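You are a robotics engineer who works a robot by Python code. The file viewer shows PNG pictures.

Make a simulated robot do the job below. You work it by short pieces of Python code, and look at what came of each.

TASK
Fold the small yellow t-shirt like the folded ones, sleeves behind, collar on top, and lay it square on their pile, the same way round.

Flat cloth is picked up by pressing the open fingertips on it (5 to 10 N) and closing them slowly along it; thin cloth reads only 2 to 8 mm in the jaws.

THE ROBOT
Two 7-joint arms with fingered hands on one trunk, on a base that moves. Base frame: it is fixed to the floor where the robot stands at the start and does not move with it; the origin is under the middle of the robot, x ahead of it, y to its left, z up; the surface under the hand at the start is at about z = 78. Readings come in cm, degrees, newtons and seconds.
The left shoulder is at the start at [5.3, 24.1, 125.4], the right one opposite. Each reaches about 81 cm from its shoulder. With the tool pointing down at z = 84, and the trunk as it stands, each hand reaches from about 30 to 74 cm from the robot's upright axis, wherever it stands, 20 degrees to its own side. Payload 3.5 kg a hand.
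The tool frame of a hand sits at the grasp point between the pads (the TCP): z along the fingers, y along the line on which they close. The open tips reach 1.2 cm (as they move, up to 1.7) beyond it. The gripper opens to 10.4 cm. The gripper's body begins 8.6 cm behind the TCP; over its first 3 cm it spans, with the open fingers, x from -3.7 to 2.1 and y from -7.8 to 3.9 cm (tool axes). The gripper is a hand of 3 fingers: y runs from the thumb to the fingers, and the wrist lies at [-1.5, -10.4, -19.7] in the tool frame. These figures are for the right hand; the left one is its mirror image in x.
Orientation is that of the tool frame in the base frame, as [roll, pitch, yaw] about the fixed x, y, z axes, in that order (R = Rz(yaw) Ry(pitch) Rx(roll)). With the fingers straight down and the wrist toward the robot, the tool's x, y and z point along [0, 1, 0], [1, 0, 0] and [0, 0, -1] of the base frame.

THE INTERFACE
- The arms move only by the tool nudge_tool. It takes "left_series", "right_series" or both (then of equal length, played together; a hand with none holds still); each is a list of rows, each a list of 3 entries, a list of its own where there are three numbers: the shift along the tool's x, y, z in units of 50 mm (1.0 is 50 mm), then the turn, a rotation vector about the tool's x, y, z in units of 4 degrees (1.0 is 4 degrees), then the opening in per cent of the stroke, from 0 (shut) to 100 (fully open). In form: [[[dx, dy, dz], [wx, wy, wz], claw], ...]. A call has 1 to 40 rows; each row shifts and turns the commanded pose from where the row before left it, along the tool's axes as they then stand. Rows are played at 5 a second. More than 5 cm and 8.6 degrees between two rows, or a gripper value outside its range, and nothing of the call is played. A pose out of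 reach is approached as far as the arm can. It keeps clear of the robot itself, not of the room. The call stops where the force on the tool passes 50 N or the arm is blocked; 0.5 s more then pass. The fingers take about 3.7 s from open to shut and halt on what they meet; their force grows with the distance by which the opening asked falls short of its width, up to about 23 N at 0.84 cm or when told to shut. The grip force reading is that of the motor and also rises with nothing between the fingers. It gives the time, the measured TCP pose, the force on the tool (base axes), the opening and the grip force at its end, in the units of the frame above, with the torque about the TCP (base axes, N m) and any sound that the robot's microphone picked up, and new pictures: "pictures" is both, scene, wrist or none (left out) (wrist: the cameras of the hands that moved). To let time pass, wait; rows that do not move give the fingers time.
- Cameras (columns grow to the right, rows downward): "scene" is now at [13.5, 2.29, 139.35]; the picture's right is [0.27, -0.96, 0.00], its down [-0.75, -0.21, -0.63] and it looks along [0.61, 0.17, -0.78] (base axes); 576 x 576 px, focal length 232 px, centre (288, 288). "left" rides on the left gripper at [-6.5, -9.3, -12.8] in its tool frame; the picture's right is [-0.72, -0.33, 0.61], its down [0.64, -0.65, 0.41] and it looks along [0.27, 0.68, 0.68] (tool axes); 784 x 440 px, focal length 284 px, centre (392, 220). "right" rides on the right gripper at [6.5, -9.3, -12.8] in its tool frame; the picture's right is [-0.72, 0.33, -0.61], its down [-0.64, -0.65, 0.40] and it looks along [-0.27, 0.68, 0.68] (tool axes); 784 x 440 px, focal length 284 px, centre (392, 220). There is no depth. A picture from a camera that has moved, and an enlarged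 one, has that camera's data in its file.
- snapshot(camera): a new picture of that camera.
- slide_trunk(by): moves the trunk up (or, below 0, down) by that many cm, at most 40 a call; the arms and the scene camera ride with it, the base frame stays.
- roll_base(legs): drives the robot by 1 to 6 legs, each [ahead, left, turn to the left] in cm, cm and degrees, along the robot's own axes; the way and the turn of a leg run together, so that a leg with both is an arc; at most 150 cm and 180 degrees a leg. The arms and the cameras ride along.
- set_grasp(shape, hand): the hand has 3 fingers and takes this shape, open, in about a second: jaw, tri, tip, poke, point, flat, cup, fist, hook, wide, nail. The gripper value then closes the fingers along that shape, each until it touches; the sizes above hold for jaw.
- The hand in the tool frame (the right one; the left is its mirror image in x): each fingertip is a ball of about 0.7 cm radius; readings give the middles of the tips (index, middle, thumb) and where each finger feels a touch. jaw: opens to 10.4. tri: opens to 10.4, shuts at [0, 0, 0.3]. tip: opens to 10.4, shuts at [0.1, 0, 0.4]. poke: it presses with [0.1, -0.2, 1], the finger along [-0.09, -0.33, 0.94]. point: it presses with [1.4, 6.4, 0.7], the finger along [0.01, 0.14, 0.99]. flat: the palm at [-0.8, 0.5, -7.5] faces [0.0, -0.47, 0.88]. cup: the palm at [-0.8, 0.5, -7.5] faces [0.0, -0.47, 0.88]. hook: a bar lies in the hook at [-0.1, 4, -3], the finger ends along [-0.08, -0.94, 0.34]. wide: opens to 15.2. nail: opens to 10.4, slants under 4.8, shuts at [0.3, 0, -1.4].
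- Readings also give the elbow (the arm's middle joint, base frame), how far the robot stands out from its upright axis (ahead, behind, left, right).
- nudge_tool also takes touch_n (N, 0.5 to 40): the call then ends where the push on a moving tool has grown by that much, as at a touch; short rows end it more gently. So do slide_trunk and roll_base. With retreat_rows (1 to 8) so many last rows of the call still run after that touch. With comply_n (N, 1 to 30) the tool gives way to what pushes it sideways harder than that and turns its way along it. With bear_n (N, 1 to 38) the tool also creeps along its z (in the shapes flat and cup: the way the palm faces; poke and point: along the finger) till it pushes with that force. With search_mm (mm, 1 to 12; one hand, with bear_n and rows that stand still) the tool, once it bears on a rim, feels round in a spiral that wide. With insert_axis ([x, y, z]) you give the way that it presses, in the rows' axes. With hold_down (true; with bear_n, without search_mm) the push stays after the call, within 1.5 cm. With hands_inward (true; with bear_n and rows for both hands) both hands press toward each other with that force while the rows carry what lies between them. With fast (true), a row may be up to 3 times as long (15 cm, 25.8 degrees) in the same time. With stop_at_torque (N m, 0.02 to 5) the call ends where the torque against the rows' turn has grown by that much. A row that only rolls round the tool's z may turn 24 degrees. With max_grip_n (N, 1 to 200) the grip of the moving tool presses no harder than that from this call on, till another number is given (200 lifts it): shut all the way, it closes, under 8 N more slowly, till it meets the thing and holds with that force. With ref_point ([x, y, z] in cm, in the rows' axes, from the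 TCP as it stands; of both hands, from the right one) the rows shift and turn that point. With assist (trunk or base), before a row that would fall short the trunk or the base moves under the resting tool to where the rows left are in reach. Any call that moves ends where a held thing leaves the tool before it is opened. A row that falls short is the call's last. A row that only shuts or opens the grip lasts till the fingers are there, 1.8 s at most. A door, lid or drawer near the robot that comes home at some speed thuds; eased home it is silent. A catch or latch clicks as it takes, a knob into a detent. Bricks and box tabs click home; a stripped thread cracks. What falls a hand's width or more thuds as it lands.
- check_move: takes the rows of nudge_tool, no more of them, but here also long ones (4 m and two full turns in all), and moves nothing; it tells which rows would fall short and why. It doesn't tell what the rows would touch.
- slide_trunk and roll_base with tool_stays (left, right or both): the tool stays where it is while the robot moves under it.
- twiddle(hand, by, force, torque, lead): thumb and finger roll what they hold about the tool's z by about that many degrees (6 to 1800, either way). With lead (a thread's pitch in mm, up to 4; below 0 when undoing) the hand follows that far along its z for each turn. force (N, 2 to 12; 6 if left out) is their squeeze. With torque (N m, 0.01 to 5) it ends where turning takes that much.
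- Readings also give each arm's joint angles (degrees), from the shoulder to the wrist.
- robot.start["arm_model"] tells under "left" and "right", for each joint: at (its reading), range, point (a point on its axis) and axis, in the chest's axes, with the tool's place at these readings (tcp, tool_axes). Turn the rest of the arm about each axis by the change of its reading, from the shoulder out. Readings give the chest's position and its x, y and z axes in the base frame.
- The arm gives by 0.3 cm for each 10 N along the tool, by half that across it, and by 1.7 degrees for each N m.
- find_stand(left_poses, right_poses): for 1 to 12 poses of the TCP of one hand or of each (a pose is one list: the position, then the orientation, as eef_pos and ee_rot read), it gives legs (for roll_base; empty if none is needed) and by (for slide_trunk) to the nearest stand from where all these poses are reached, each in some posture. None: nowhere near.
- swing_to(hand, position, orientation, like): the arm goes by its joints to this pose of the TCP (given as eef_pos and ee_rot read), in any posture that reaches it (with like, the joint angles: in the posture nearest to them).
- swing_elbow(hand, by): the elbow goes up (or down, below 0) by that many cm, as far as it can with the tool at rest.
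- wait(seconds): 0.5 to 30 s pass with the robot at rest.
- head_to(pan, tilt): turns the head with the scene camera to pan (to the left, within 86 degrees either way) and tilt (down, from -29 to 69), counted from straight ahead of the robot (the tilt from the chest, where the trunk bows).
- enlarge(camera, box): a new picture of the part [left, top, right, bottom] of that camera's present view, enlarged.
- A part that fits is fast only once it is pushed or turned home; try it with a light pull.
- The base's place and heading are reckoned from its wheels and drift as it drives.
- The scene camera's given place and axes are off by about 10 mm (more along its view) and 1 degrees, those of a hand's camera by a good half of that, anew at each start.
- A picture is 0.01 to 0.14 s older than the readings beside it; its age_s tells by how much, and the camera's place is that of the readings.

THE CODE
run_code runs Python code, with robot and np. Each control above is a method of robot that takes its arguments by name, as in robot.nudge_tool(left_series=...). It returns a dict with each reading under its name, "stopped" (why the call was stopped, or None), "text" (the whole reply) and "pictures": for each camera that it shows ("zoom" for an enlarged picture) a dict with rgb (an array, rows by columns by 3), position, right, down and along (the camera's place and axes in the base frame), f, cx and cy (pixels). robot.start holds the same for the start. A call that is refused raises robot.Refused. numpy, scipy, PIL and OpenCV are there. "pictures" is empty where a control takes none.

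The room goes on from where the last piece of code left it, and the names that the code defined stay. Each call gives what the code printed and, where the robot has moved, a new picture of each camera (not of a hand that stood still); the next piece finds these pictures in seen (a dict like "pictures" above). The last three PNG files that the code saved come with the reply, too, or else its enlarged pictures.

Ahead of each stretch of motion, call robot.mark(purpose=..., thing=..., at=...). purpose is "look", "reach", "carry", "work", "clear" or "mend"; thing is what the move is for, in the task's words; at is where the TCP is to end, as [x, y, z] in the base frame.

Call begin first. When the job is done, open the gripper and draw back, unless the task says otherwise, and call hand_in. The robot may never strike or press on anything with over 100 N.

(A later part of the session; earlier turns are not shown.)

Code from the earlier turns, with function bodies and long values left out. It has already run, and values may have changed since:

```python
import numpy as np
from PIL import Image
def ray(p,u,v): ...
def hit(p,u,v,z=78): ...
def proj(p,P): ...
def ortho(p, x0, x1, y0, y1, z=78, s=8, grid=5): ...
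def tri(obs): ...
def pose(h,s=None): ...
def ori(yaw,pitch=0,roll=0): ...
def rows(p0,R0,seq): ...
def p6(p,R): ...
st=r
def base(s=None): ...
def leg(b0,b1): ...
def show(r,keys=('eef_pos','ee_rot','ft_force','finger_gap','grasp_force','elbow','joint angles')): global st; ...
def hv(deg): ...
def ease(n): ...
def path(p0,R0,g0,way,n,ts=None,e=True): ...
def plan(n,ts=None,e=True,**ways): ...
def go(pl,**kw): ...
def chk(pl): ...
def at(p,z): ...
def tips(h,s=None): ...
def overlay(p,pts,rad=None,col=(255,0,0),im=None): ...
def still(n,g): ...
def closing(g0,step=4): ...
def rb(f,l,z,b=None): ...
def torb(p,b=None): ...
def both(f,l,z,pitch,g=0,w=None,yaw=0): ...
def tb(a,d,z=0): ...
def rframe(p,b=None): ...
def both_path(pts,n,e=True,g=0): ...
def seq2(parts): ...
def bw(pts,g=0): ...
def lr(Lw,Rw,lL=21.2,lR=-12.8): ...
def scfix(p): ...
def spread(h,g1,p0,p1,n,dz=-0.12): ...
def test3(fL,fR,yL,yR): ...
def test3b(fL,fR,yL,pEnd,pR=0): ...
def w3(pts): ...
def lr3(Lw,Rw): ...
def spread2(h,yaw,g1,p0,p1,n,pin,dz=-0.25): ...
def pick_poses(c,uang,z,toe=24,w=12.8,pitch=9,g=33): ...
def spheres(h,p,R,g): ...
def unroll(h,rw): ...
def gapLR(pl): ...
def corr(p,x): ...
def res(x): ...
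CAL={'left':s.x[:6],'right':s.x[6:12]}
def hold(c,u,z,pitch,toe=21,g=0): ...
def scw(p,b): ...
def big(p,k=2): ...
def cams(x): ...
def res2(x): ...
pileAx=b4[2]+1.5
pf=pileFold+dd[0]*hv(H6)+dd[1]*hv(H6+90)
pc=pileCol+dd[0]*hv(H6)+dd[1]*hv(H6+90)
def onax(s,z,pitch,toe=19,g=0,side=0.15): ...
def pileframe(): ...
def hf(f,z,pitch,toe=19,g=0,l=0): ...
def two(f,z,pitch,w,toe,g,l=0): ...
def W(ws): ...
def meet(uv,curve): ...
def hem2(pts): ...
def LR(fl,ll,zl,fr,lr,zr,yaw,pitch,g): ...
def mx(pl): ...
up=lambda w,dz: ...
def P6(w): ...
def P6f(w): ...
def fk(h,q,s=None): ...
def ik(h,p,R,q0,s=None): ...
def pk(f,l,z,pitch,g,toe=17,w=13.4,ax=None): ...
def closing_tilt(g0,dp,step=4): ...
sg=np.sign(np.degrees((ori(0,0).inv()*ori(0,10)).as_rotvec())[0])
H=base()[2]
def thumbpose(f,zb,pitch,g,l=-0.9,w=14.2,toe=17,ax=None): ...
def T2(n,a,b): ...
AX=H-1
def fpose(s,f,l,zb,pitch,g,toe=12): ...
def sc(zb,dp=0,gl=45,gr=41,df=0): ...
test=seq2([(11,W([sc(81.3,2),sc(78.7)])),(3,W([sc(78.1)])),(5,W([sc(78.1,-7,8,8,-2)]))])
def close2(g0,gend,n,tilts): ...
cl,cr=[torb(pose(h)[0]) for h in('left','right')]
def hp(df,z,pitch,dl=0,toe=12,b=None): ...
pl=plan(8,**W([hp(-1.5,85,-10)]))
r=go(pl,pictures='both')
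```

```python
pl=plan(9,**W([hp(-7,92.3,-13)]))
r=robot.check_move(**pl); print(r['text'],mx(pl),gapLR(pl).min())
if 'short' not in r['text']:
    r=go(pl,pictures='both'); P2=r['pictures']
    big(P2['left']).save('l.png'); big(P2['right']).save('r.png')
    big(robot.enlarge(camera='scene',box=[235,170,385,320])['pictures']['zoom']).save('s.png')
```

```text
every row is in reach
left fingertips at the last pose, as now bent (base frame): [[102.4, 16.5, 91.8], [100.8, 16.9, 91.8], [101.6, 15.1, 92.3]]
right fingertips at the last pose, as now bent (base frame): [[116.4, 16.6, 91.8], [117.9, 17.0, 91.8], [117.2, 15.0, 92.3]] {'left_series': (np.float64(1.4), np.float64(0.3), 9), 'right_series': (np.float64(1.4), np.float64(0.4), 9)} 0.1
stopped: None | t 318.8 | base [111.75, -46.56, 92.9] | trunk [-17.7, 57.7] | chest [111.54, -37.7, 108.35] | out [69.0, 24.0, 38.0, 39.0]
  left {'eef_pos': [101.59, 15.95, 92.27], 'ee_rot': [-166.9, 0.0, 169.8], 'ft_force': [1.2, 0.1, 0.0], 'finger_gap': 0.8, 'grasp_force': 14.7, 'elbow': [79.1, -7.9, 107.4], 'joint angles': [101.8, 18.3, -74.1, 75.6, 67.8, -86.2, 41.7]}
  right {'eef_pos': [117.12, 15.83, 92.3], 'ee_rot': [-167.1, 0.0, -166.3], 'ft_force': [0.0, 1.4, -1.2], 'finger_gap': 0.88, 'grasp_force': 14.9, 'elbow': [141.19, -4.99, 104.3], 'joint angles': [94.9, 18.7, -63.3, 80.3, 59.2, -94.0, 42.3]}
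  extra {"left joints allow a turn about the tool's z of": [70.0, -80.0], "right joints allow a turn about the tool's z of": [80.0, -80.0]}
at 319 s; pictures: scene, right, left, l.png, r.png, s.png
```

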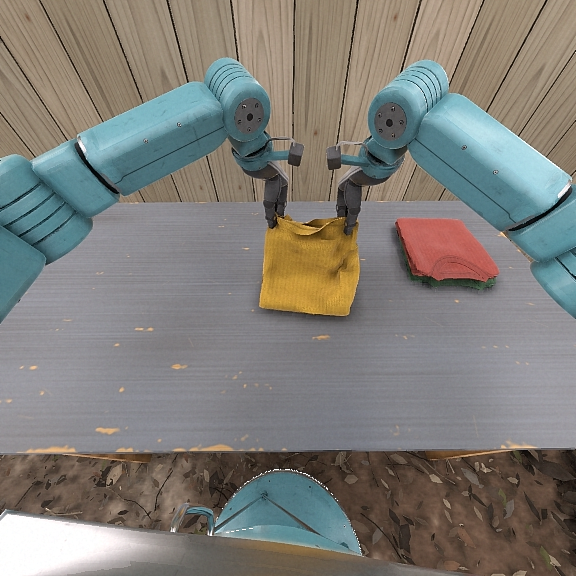

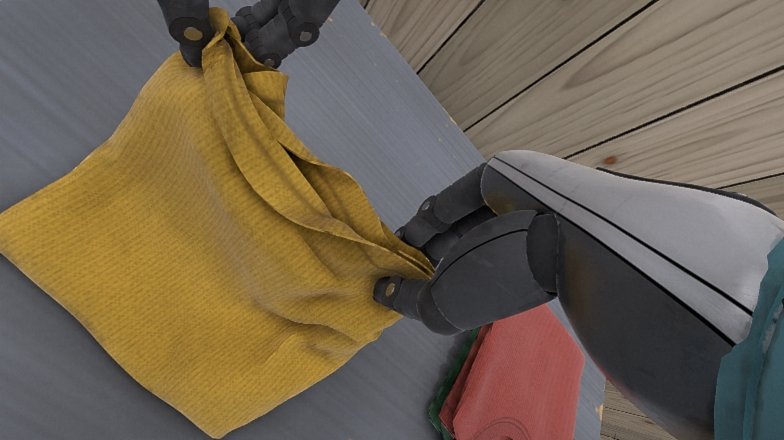

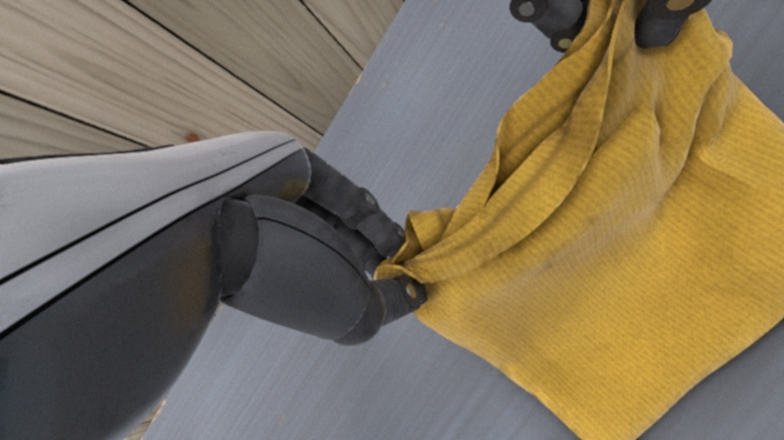

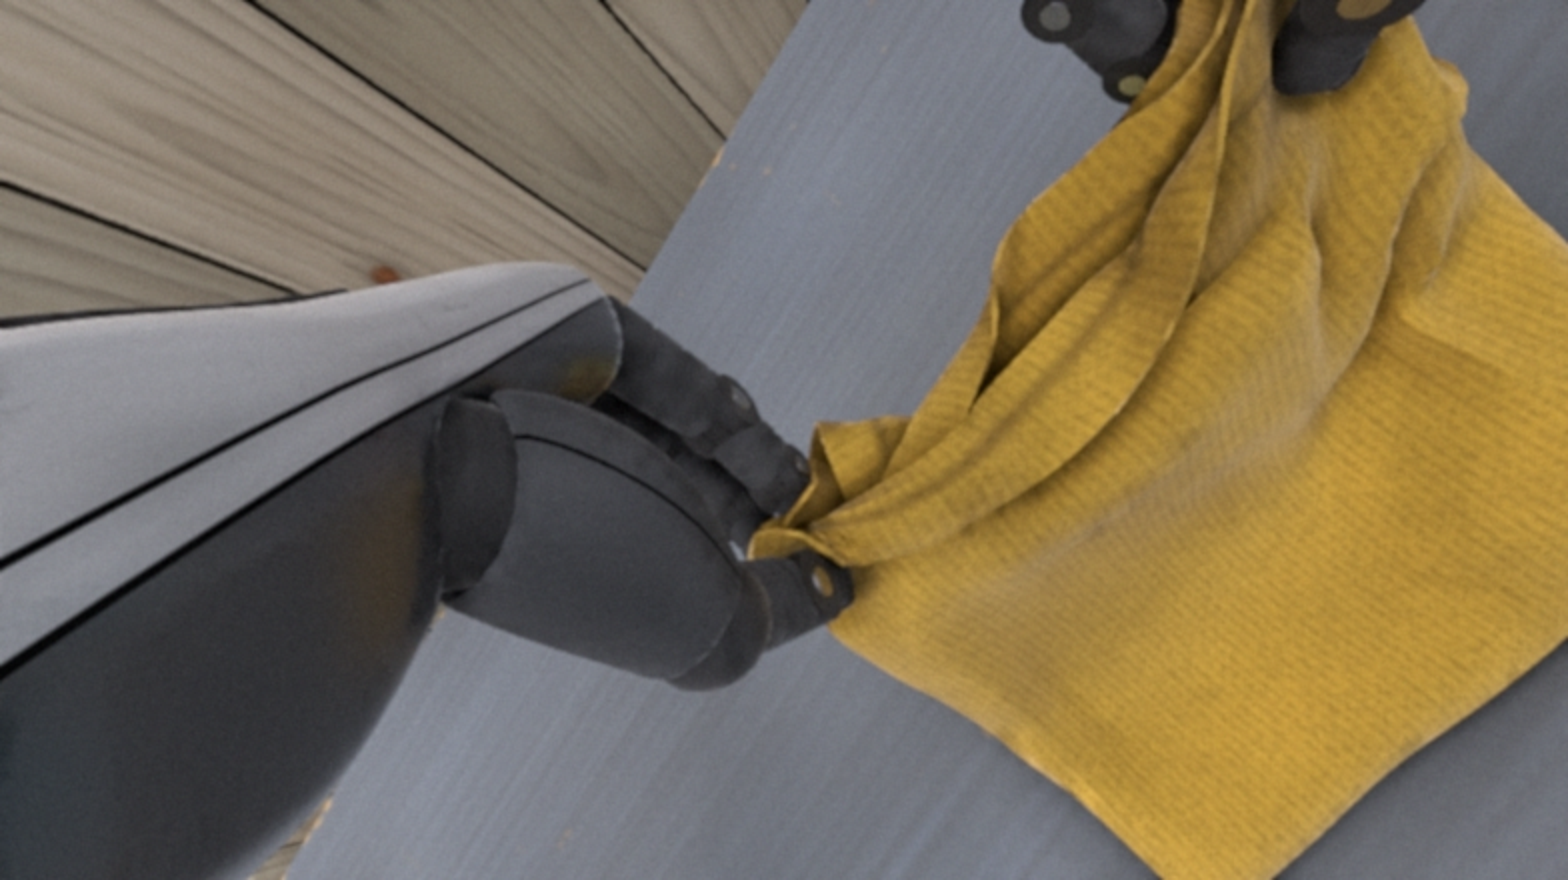

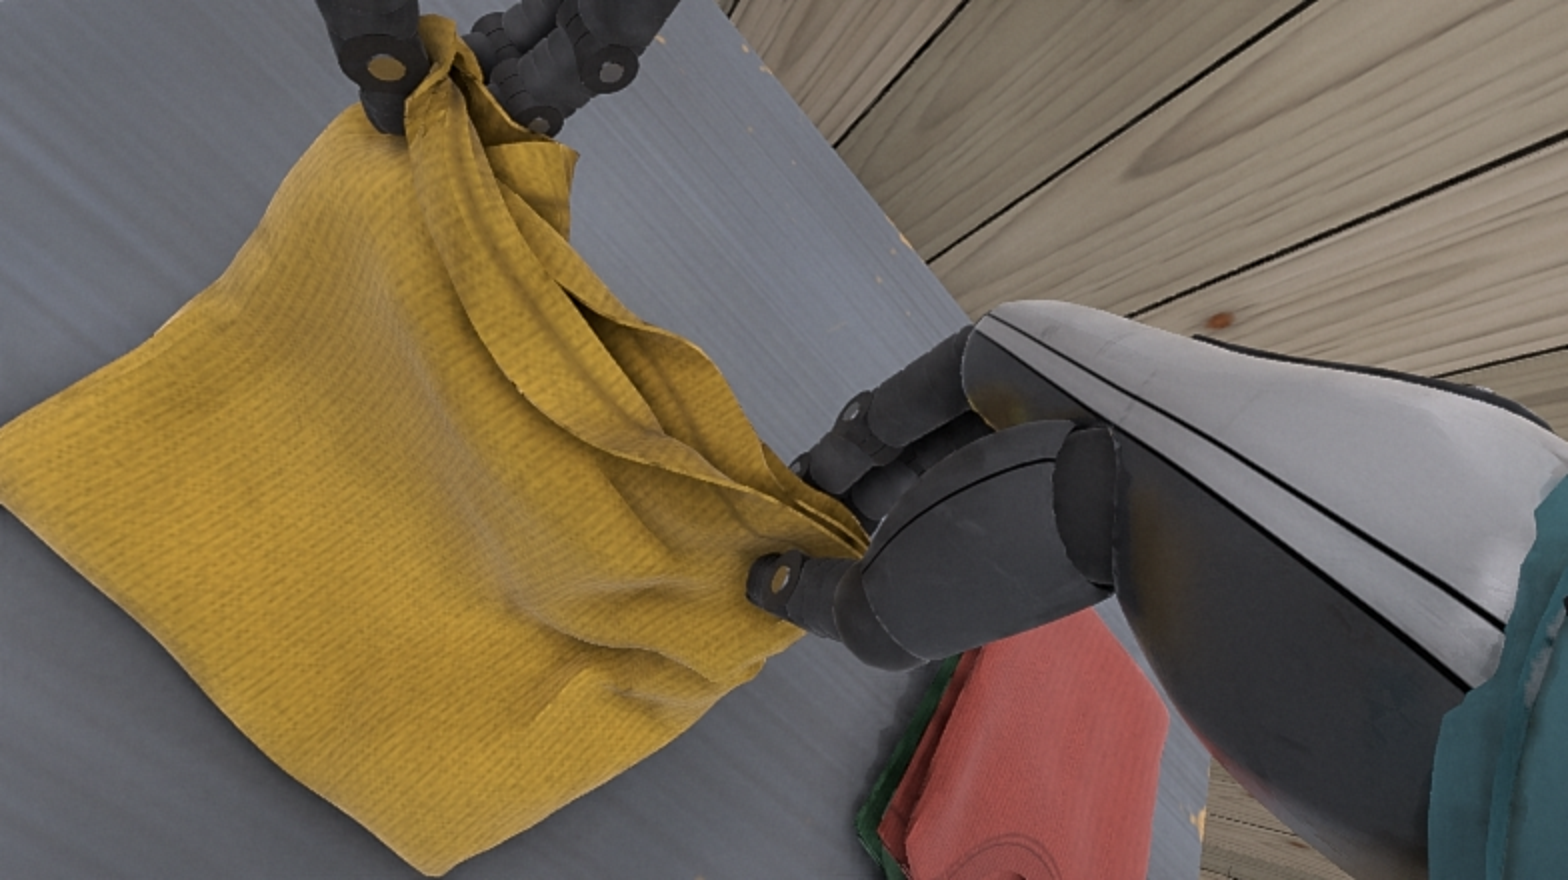

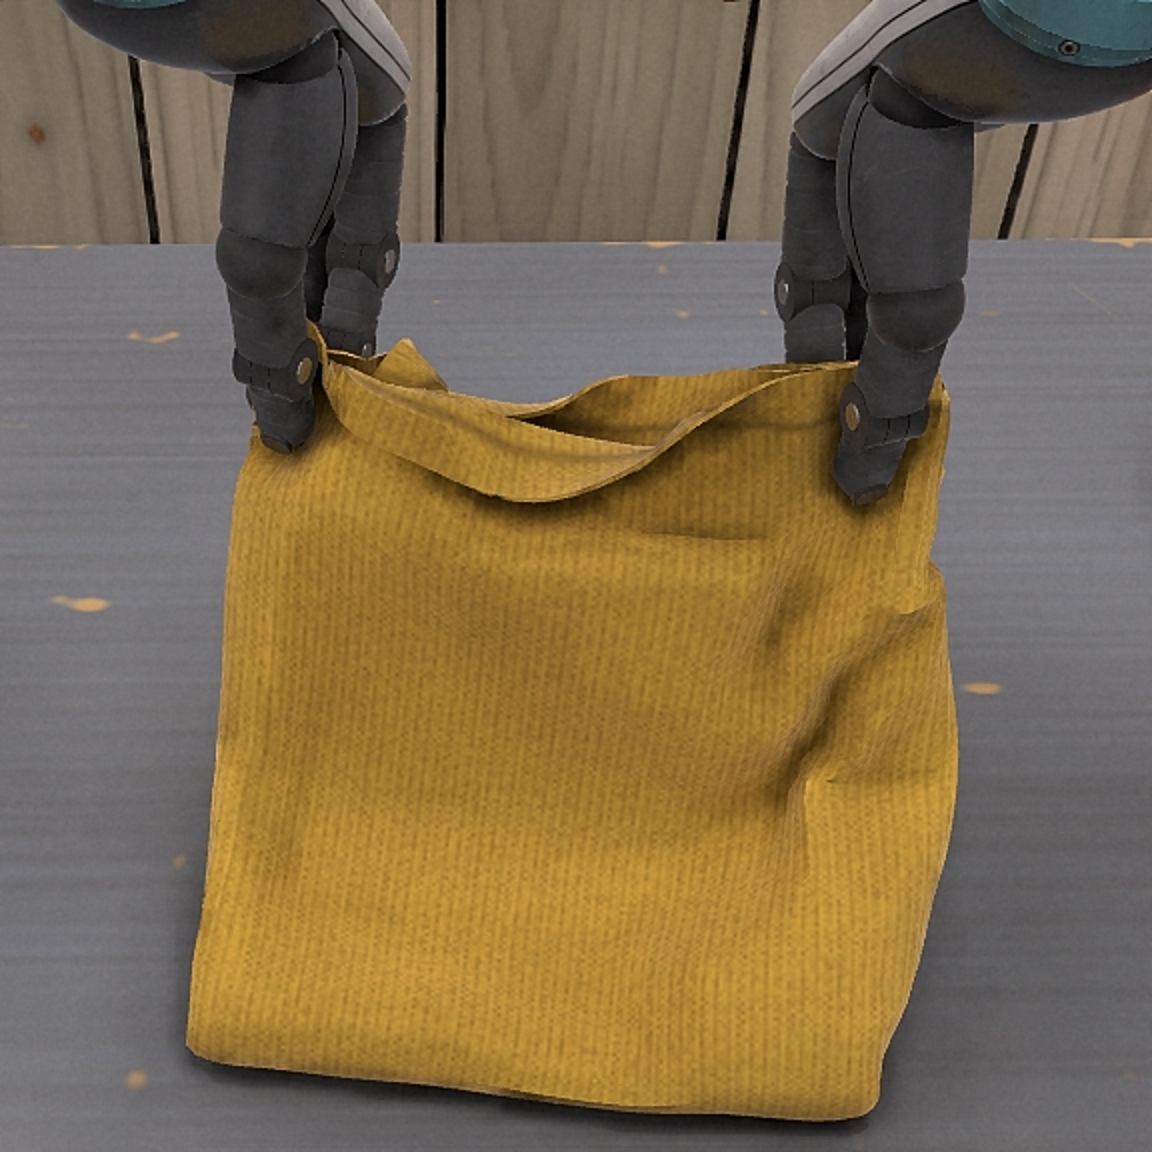

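```python
PLc=rframe(corr(P2['left'],CAL['left'])); PRc=rframe(corr(P2['right'],CAL['right']))
pts=[[73.5,5.4,78.6],[73.5,-5.4,78.6],[71.5,0,78.6],[71,-11,78.6],[70,8.5,78.6],[68,0,78.6],[66,0,78.6]]
im=Image.new('RGB',(784,880)); im.paste(overlay(PLc,pts),(0,0)); im.paste(overlay(PRc,pts),(0,440)); im.save('o.png')
ZP=robot.enlarge(camera='scene',box=[385,195,510,320])['pictures']['zoom']; big(ZP).save('s.png')
ZPR=robot.enlarge(camera='right',box=[410,290,610,440])['pictures']['zoom']; big(ZPR).save('r.png')
print(torb(pc),torb(pf),pileAx-H)
```

```text
[ 59.45 -36.66  81.5 ] [ 84.35 -36.11  81.5 ] 1.3999999999999915
at 319 s; pictures: o.png, s.png, r.png
```

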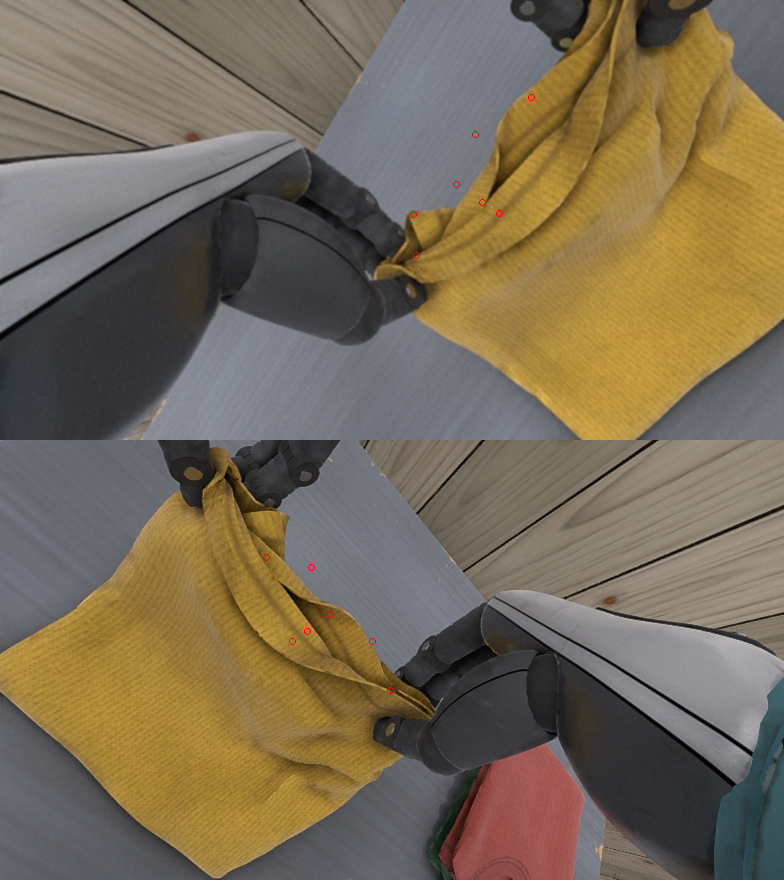

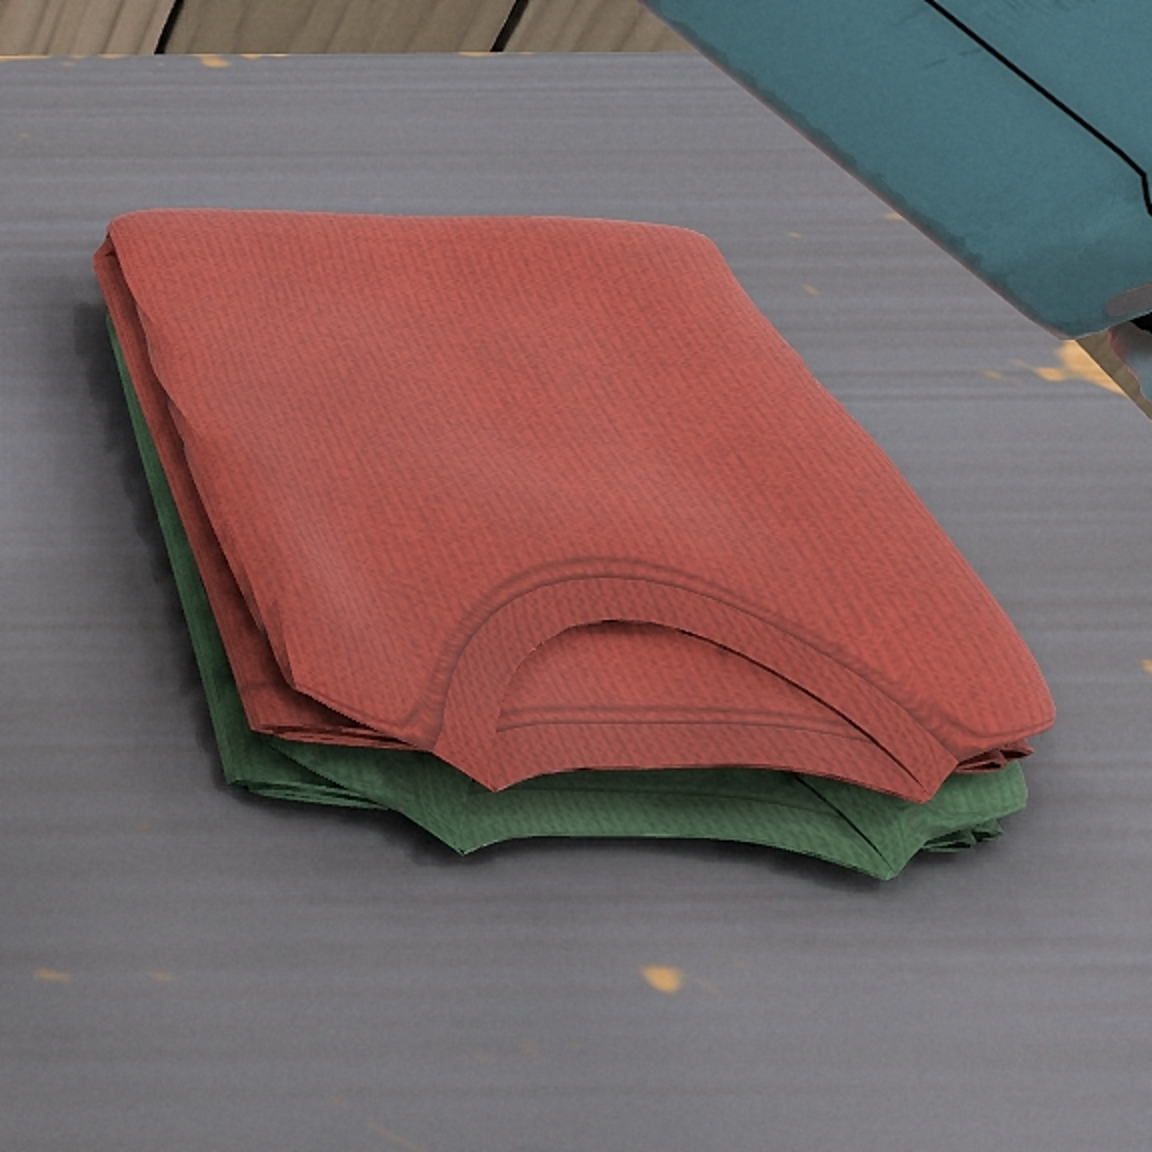

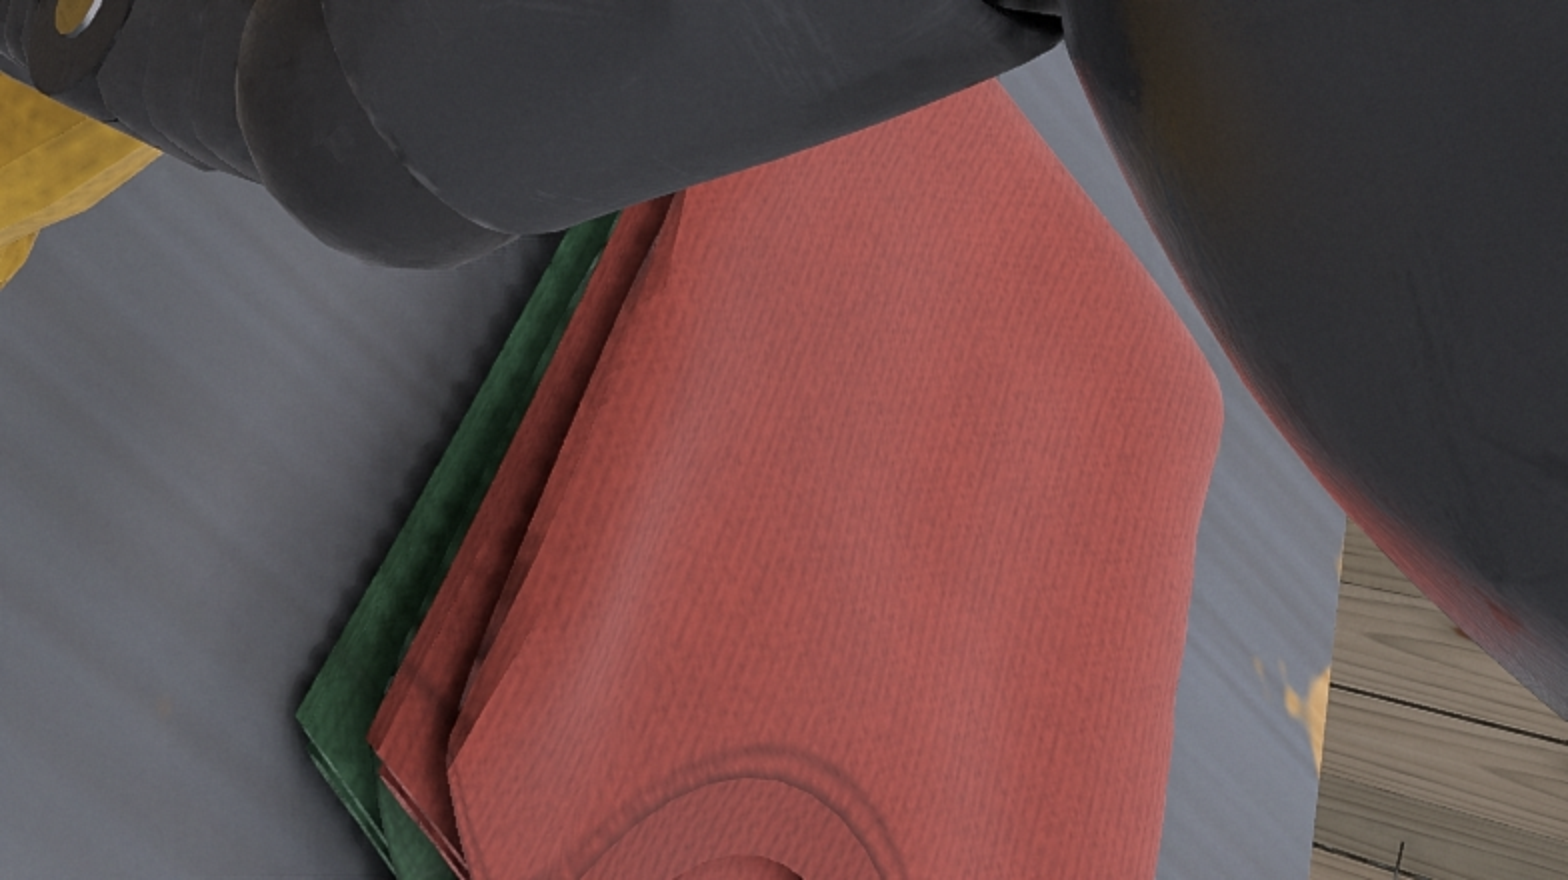

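```python
cS=rframe(corr(ZP,CAL['scene'])); cR=rframe(corr(ZPR,CAL['right']))
for n,a,b in (('red hem corner',(251,730),(369,741)),('red shoulder',(296,688),(449,768)),('green corner',(226,781),(297,714)),('far right',(712,240),(1220,395))):
    print(n,tri([(cS,a[0]/2,a[1]/2),(cR,b[0]/2,b[1]/2)]))
for n,u,v,z in (('tipL',495,793,81),('tipR',926,803,81),('shR',1054,725,81.3),('farL',110,225,81.2),('farR',712,240,81.2),('farmid',420,215,81.4),('hemL',251,730,80.3),('farLlow',94,258,80.3),('gtipL',463,854,79),('gtipR',889,881,79)):
    print(n,hit(cS,u/2,v/2,z))
ortho(cS,54,90,-52,-22,z=81.2,s=24).save('o.png')
```

```text
red hem corner (array([ 61.78, -26.4 ,  80.11]), [0.12486951314161687, 0.1248695131415998])
red shoulder (array([ 62.14, -27.11,  81.35]), [0.1608704782449574, 0.16087047824494363])
green corner (array([ 61.7 , -26.46,  78.14]), [0.16578473546669448, 0.16578473546671452])
far right (array([ 84.25, -45.94,  80.72]), [0.19191547447430524, 0.19191547447431498])
tipL [ 59.33 -31.55  81.  ]
tipR [ 59.89 -42.13  81.  ]
shR [ 62.63 -46.23  81.3 ]
farL [ 83.15 -26.77  81.2 ]
farR [ 83.84 -45.65  81.2 ]
farmid [ 84.19 -36.65  81.4 ]
hemL [ 61.71 -26.42  80.3 ]
farLlow [ 82.62 -26.47  80.3 ]
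gtipL [ 58.98 -31.6   79.  ]
gtipR [ 58.98 -42.08  79.  ]
at 319 s; pictures: o.png
```

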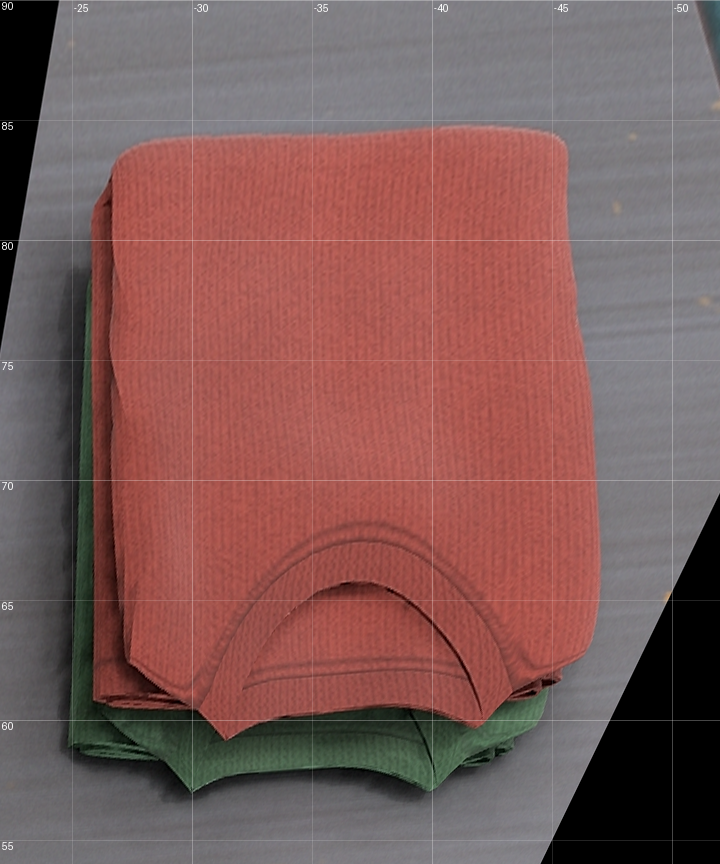

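```python
B8=base().copy()
pc=rb(59.5,-36.5,81.5); pf=rb(84.4,-36.1,81.5); pileAx=B8[2]+1.1
for p1,p2 in ((8,20),(12,26),(16,32)):
    pl=plan(14,ts=[0,.55,1],**W([hp(-14.5,98.3,p1),hp(-14.5,104.5,p2)]))
    r=robot.check_move(**pl); print(p1,p2,r['text'].split('\n')[0:2],mx(pl),gapLR(pl).min())
    if 'short' not in r['text']: break
if 'short' not in r['text']:
    r=go(pl,pictures='both'); P2=r['pictures']
    big(P2['left']).save('l.png'); big(P2['right']).save('r.png')
    Z=robot.enlarge(camera='scene',box=[215,130,415,330])['pictures']['zoom']; big(Z).save('s.png')
```

```text
8 20 ['every row is in reach', 'left fingertips at the last pose, as now bent (base frame): [[102.8, 9.2, 104.5], [101.2, 9.6, 104.5], [102.0, 7.8, 104.0]]'] {'left_series': (np.float64(1.6), np.float64(3.6), 14), 'right_series': (np.float64(1.6), np.float64(3.6), 14)} 0.3
stopped: None | t 322.3 | base [111.75, -46.56, 92.9] | trunk [-17.7, 57.7] | chest [111.54, -37.71, 108.37] | out [60.0, 24.0, 46.0, 45.0]
  left {'eef_pos': [102.0, 8.46, 104.54], 'ee_rot': [159.9, 0.4, 169.8], 'ft_force': [0.7, 0.5, -0.6], 'finger_gap': 0.8, 'grasp_force': 15.0, 'elbow': [71.4, -11.41, 110.0], 'joint angles': [106.5, 34.0, -68.1, 122.0, 49.5, -89.8, 68.2]}
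  right {'eef_pos': [117.48, 8.33, 104.45], 'ee_rot': [160.0, 0.3, -166.1], 'ft_force': [1.1, 0.7, -0.3], 'finger_gap': 0.88, 'grasp_force': 14.8, 'elbow': [147.6, -6.8, 106.3], 'joint angles': [97.7, 31.2, -57.7, 124.7, 44.7, -99.7, 64.0]}
  extra {"left joints allow a turn about the tool's z of": [220.0, -140.0], "right joints allow a turn about the tool's z of": [110.0, -220.0]}
at 323 s; pictures: scene, right, left, l.png, r.png, s.png
```

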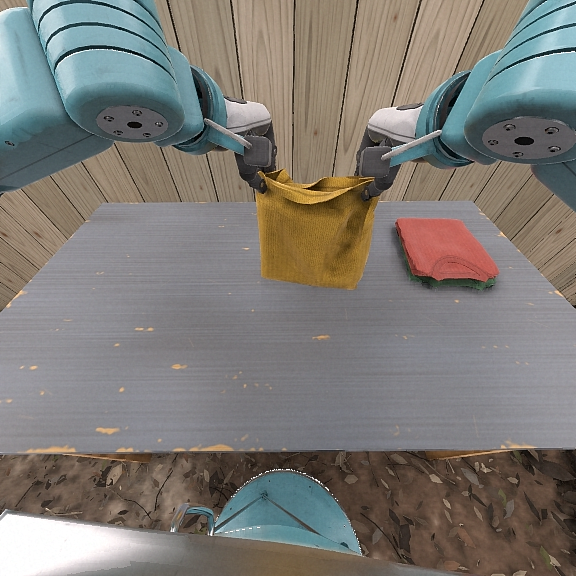

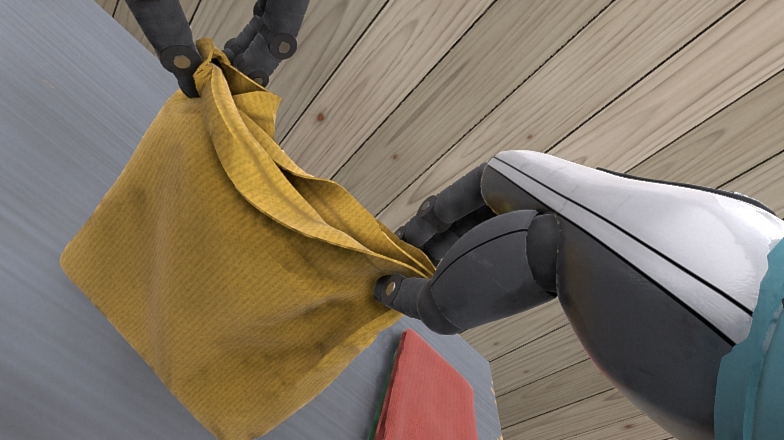

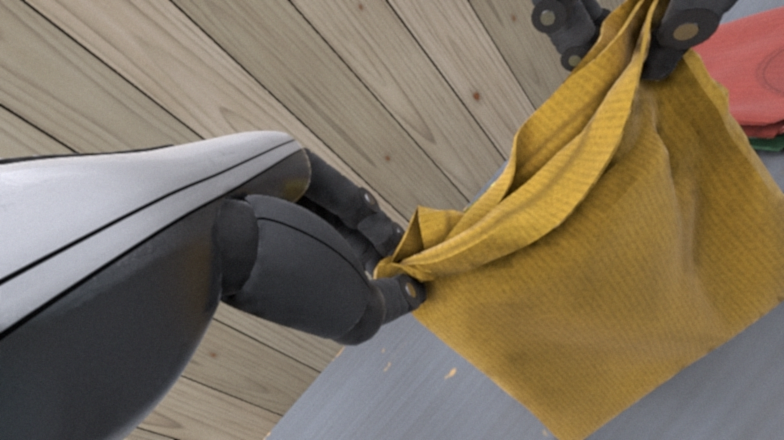

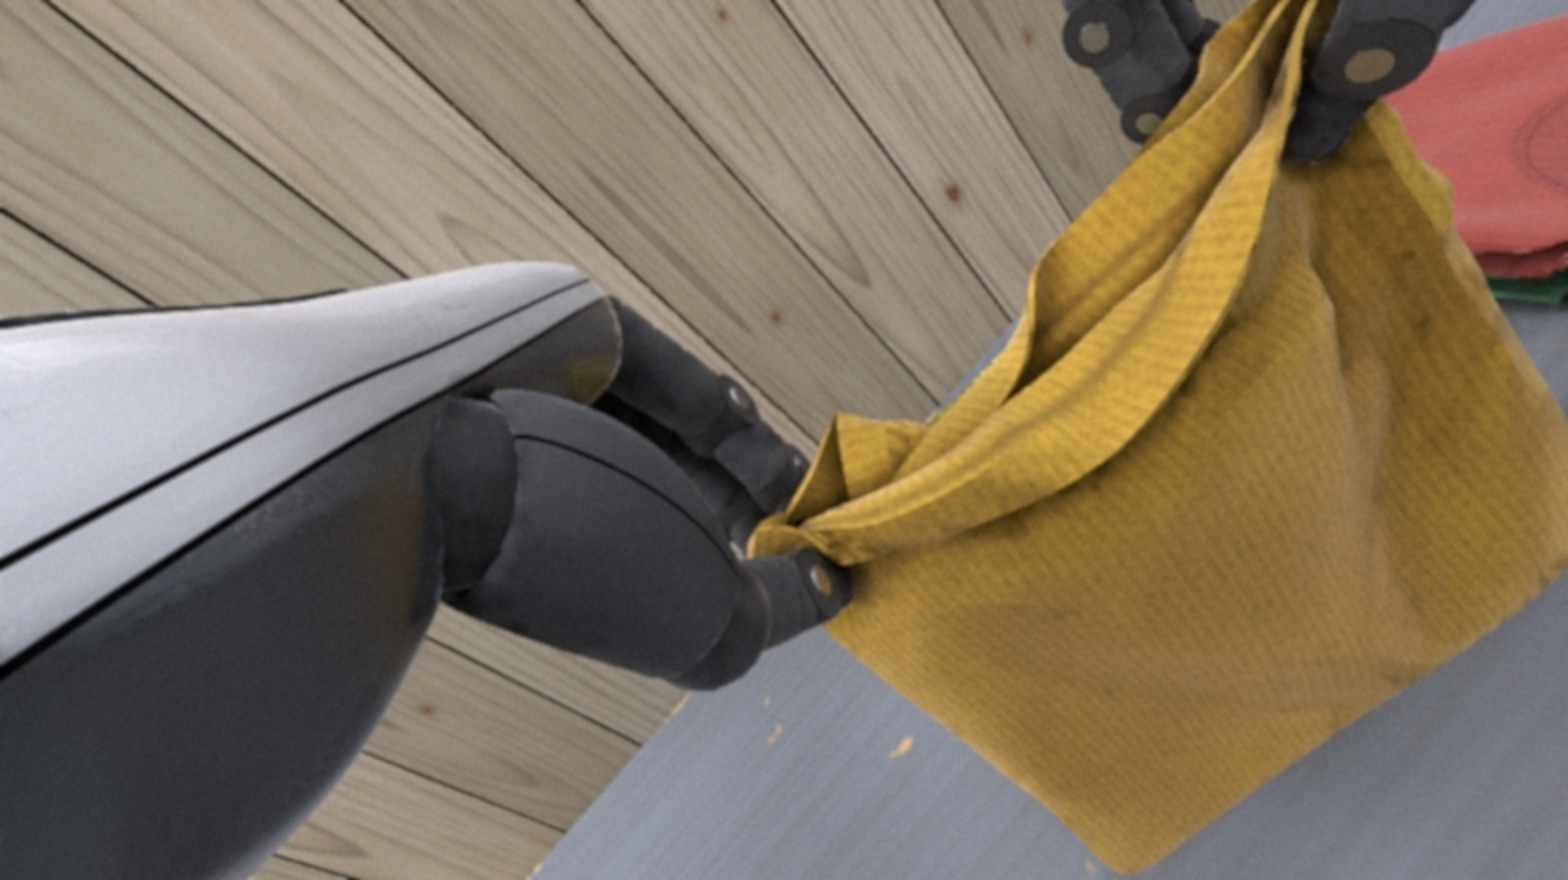

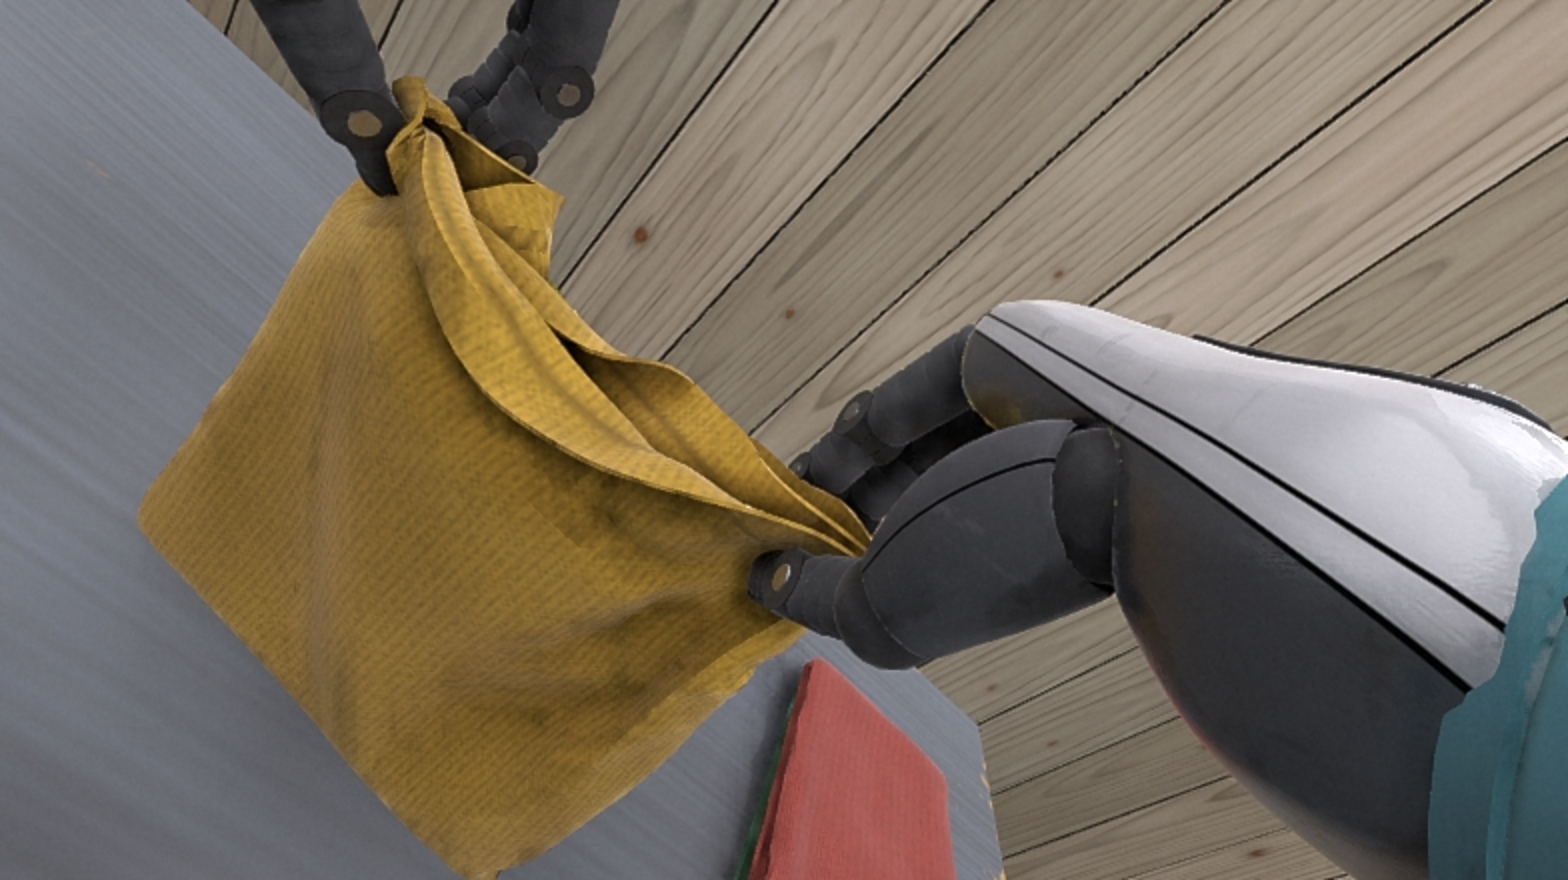

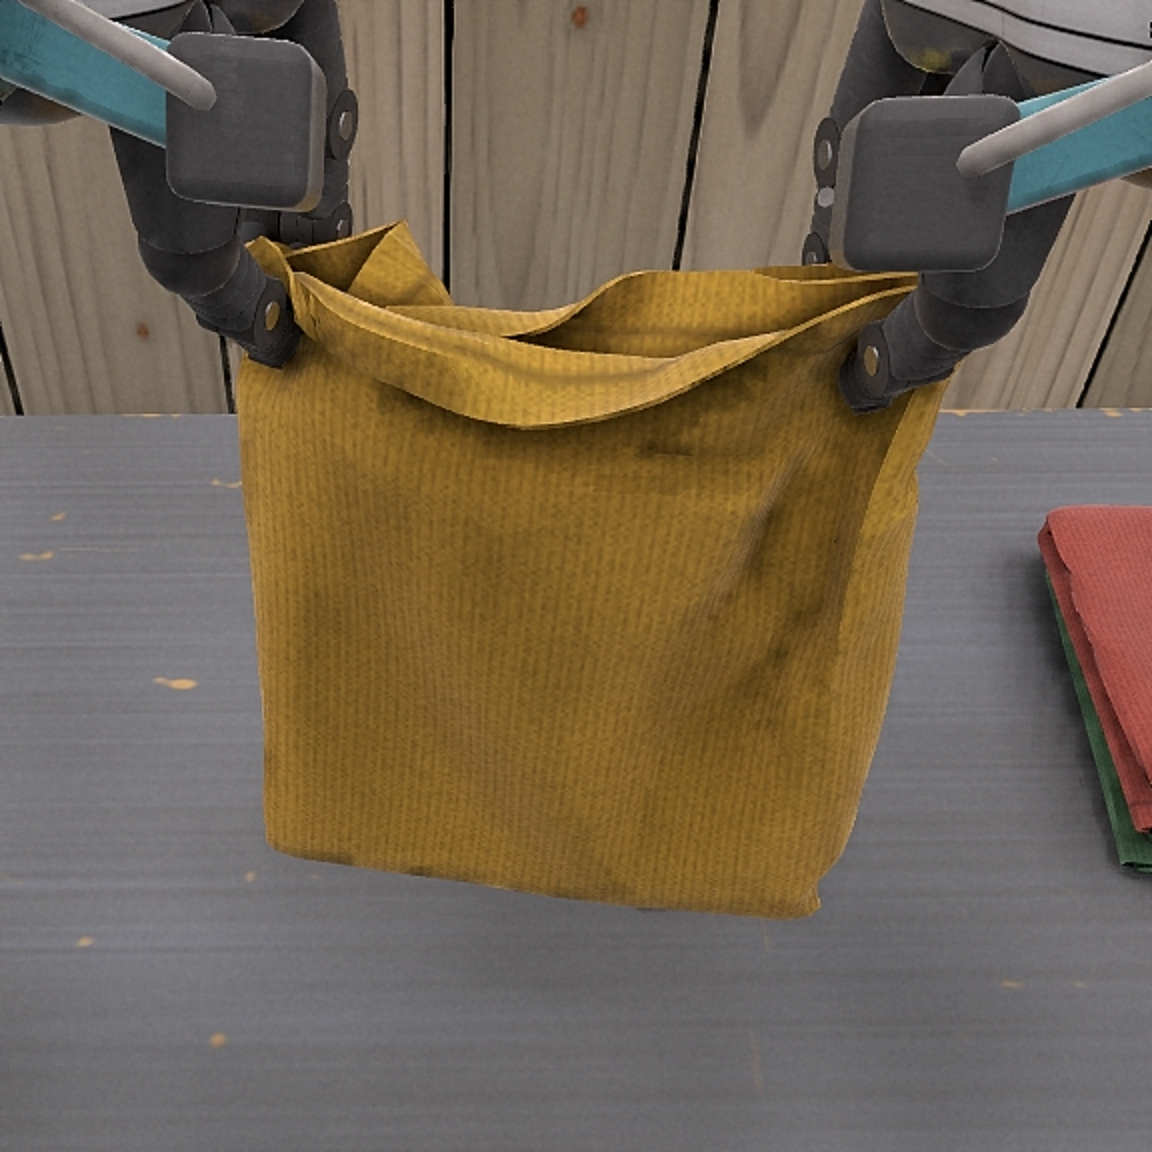

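```python
PLc=rframe(corr(P2['left'],CAL['left'])); PRc=rframe(corr(P2['right'],CAL['right'])); cS=rframe(corr(Z,CAL['scene']))
bl,e=tri([(cS,270/2,848/2),(PLc,1127/2,874/2),(PRc,138/2,517/2)]); print(bl,e)
def hitf(p,u,v,f):
    o,d=ray(p,u,v); return o+d*(f-o[0])/d[0]
for f in (53.5,54.5,55.5):
    print(f,'BR',hitf(cS,818/2,908/2,f),'mid',hitf(cS,540/2,893/2,f),'R',hitf(cS,915/2,510/2,f),hitf(cS,880/2,740/2,f),'L',hitf(cS,240/2,380/2,f))
print('BR tri',tri([(cS,818/2,903/2),(PRc,497/2,876/2)]), 'mid tri',tri([(cS,600/2,898/2),(PLc,1420/2,678/2),(PRc,350/2,765/2)]))
print([torb(pose(h)[0]) for h in('left','right')])
```

```text
[53.87  8.74 84.91] [0.20517586172873892, 0.2864000991438815, 0.26759137754658013]
53.5 BR [ 53.5  -11.73  83.61] mid [53.5  -1.46 83.44] R [ 53.5  -10.62 100.59] [ 53.5  -11.83  92.11] L [ 53.5    7.68 103.57]
54.5 BR [ 54.5  -12.08  82.43] mid [54.5  -1.5  82.26] R [ 54.5  -10.94  99.93] [ 54.5  -12.19  91.2 ] L [ 54.5    7.92 103.01]
55.5 BR [ 55.5  -12.43  81.26] mid [55.5  -1.53 81.07] R [ 55.5  -11.26  99.27] [ 55.5  -12.54  90.28] L [ 55.5    8.17 102.45]
BR tri (array([ 52.82, -11.3 ,  84.69]), [0.127899217728167, 0.1278992177281773]) mid tri (array([52.5 , -3.74, 84.69]), [0.16491752298340845, 0.21580782382174546, 0.06175888971567285])
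[array([ 55.44,   6.95, 104.54]), array([ 54.53,  -8.5 , 104.45])]
at 323 s; pictures: none, as the robot has not moved
```

```python
b1=np.r_[(pc-55.5*hv(pileAx))[:2],pileAx]; lg=leg(base(),b1); print(lg)
robot.mark(purpose='carry',thing='folded yellow t-shirt',at=list(pc+5*hv(pileAx)+8*hv(pileAx+90)+[0,0,3]))
r=robot.roll_base(legs=[lg]); show(r)
def onp(s,z,pitch,g=0,side=0.55,w=15.45,toe=12,skew=0):
    c=pc+s*hv(pileAx)+side*hv(pileAx+90); c=np.array([c[0],c[1],z])
    return ((c+w/2*hv(pileAx+90)+skew*hv(pileAx),ori(pileAx+1-toe,pitch),g),(c-w/2*hv(pileAx+90)-skew*hv(pileAx),ori(pileAx+1+toe,pitch),g))
if not r['stopped']:
    pl=plan(18,**W([onp(24.5,104.3,26)]))
    c=robot.check_move(**pl); print(c['text'],mx(pl),gapLR(pl).min())
    if 'short' not in c['text']:
        r=go(pl,pictures='both'); P2=r['pictures']
        big(P2['left']).save('l.png'); big(P2['right']).save('r.png')
        Z=robot.enlarge(camera='scene',box=[225,135,395,305])['pictures']['zoom']; big(Z).save('s.png')
```

```text
[3.649502289548058, -37.602799625970434, 1.0999999999999943]
stopped: None | t 325.9 | base [148.71, -41.09, 94.1] | trunk [-17.8, 57.6] | chest [148.21, -32.1, 108.37] | out [60.0, 24.0, 46.0, 45.0]
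  left {'eef_pos': [137.71, 13.87, 104.52], 'ee_rot': [160.0, 0.4, 170.9], 'ft_force': [0.3, 0.2, -0.9], 'finger_gap': 0.8, 'grasp_force': 15.1, 'elbow': [107.5, -6.6, 110.0], 'joint angles': [106.5, 34.1, -68.1, 122.0, 49.5, -89.7, 68.1]}
  right {'eef_pos': [153.19, 14.09, 104.46], 'ee_rot': [160.1, 0.3, -164.9], 'ft_force': [0.8, 0.8, -0.7], 'finger_gap': 0.88, 'grasp_force': 15.0, 'elbow': [183.6, -0.5, 106.3], 'joint angles': [97.8, 31.1, -57.7, 124.5, 44.8, -99.7, 63.9]}
every row is in reach
left fingertips at the last pose, as now bent (base frame): [[136.0, 39.3, 104.4], [134.4, 39.6, 104.4], [135.3, 37.9, 103.8]]
right fingertips at the last pose, as now bent (base frame): [[149.8, 40.5, 104.5], [151.4, 41.0, 104.5], [150.7, 39.1, 103.8]] {'left_series': (np.float64(1.8), np.float64(0.5), 18), 'right_series': (np.float64(1.9), np.float64(0.5), 18)} 3.2
stopped: None | t 330.1 | base [148.76, -41.08, 94.1] | trunk [-17.8, 57.6] | chest [148.23, -32.12, 108.42] | out [84.0, 24.0, 36.0, 35.0]
  left {'eef_pos': [135.22, 38.55, 104.28], 'ee_rot': [154.2, 0.0, 172.8], 'ft_force': [0.8, -0.1, -0.7], 'finger_gap': 0.8, 'grasp_force': 15.2, 'elbow': [117.9, -2.3, 109.6], 'joint angles': [105.4, 12.7, -69.3, 54.8, 45.7, -53.0, 35.5]}
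  right {'eef_pos': [150.64, 39.68, 104.32], 'ee_rot': [154.0, -0.2, -163.2], 'ft_force': [0.8, 0.5, -0.3], 'finger_gap': 0.88, 'grasp_force': 15.6, 'elbow': [173.2, 1.8, 107.9], 'joint angles': [101.4, 10.9, -59.6, 54.4, 40.9, -55.1, 29.8]}
  extra {"left joints allow a turn about the tool's z of": [40.0, -50.0], "right joints allow a turn about the tool's z of": [50.0, -30.0]}
at 331 s; pictures: scene, right, left, l.png, r.png, s.png
```

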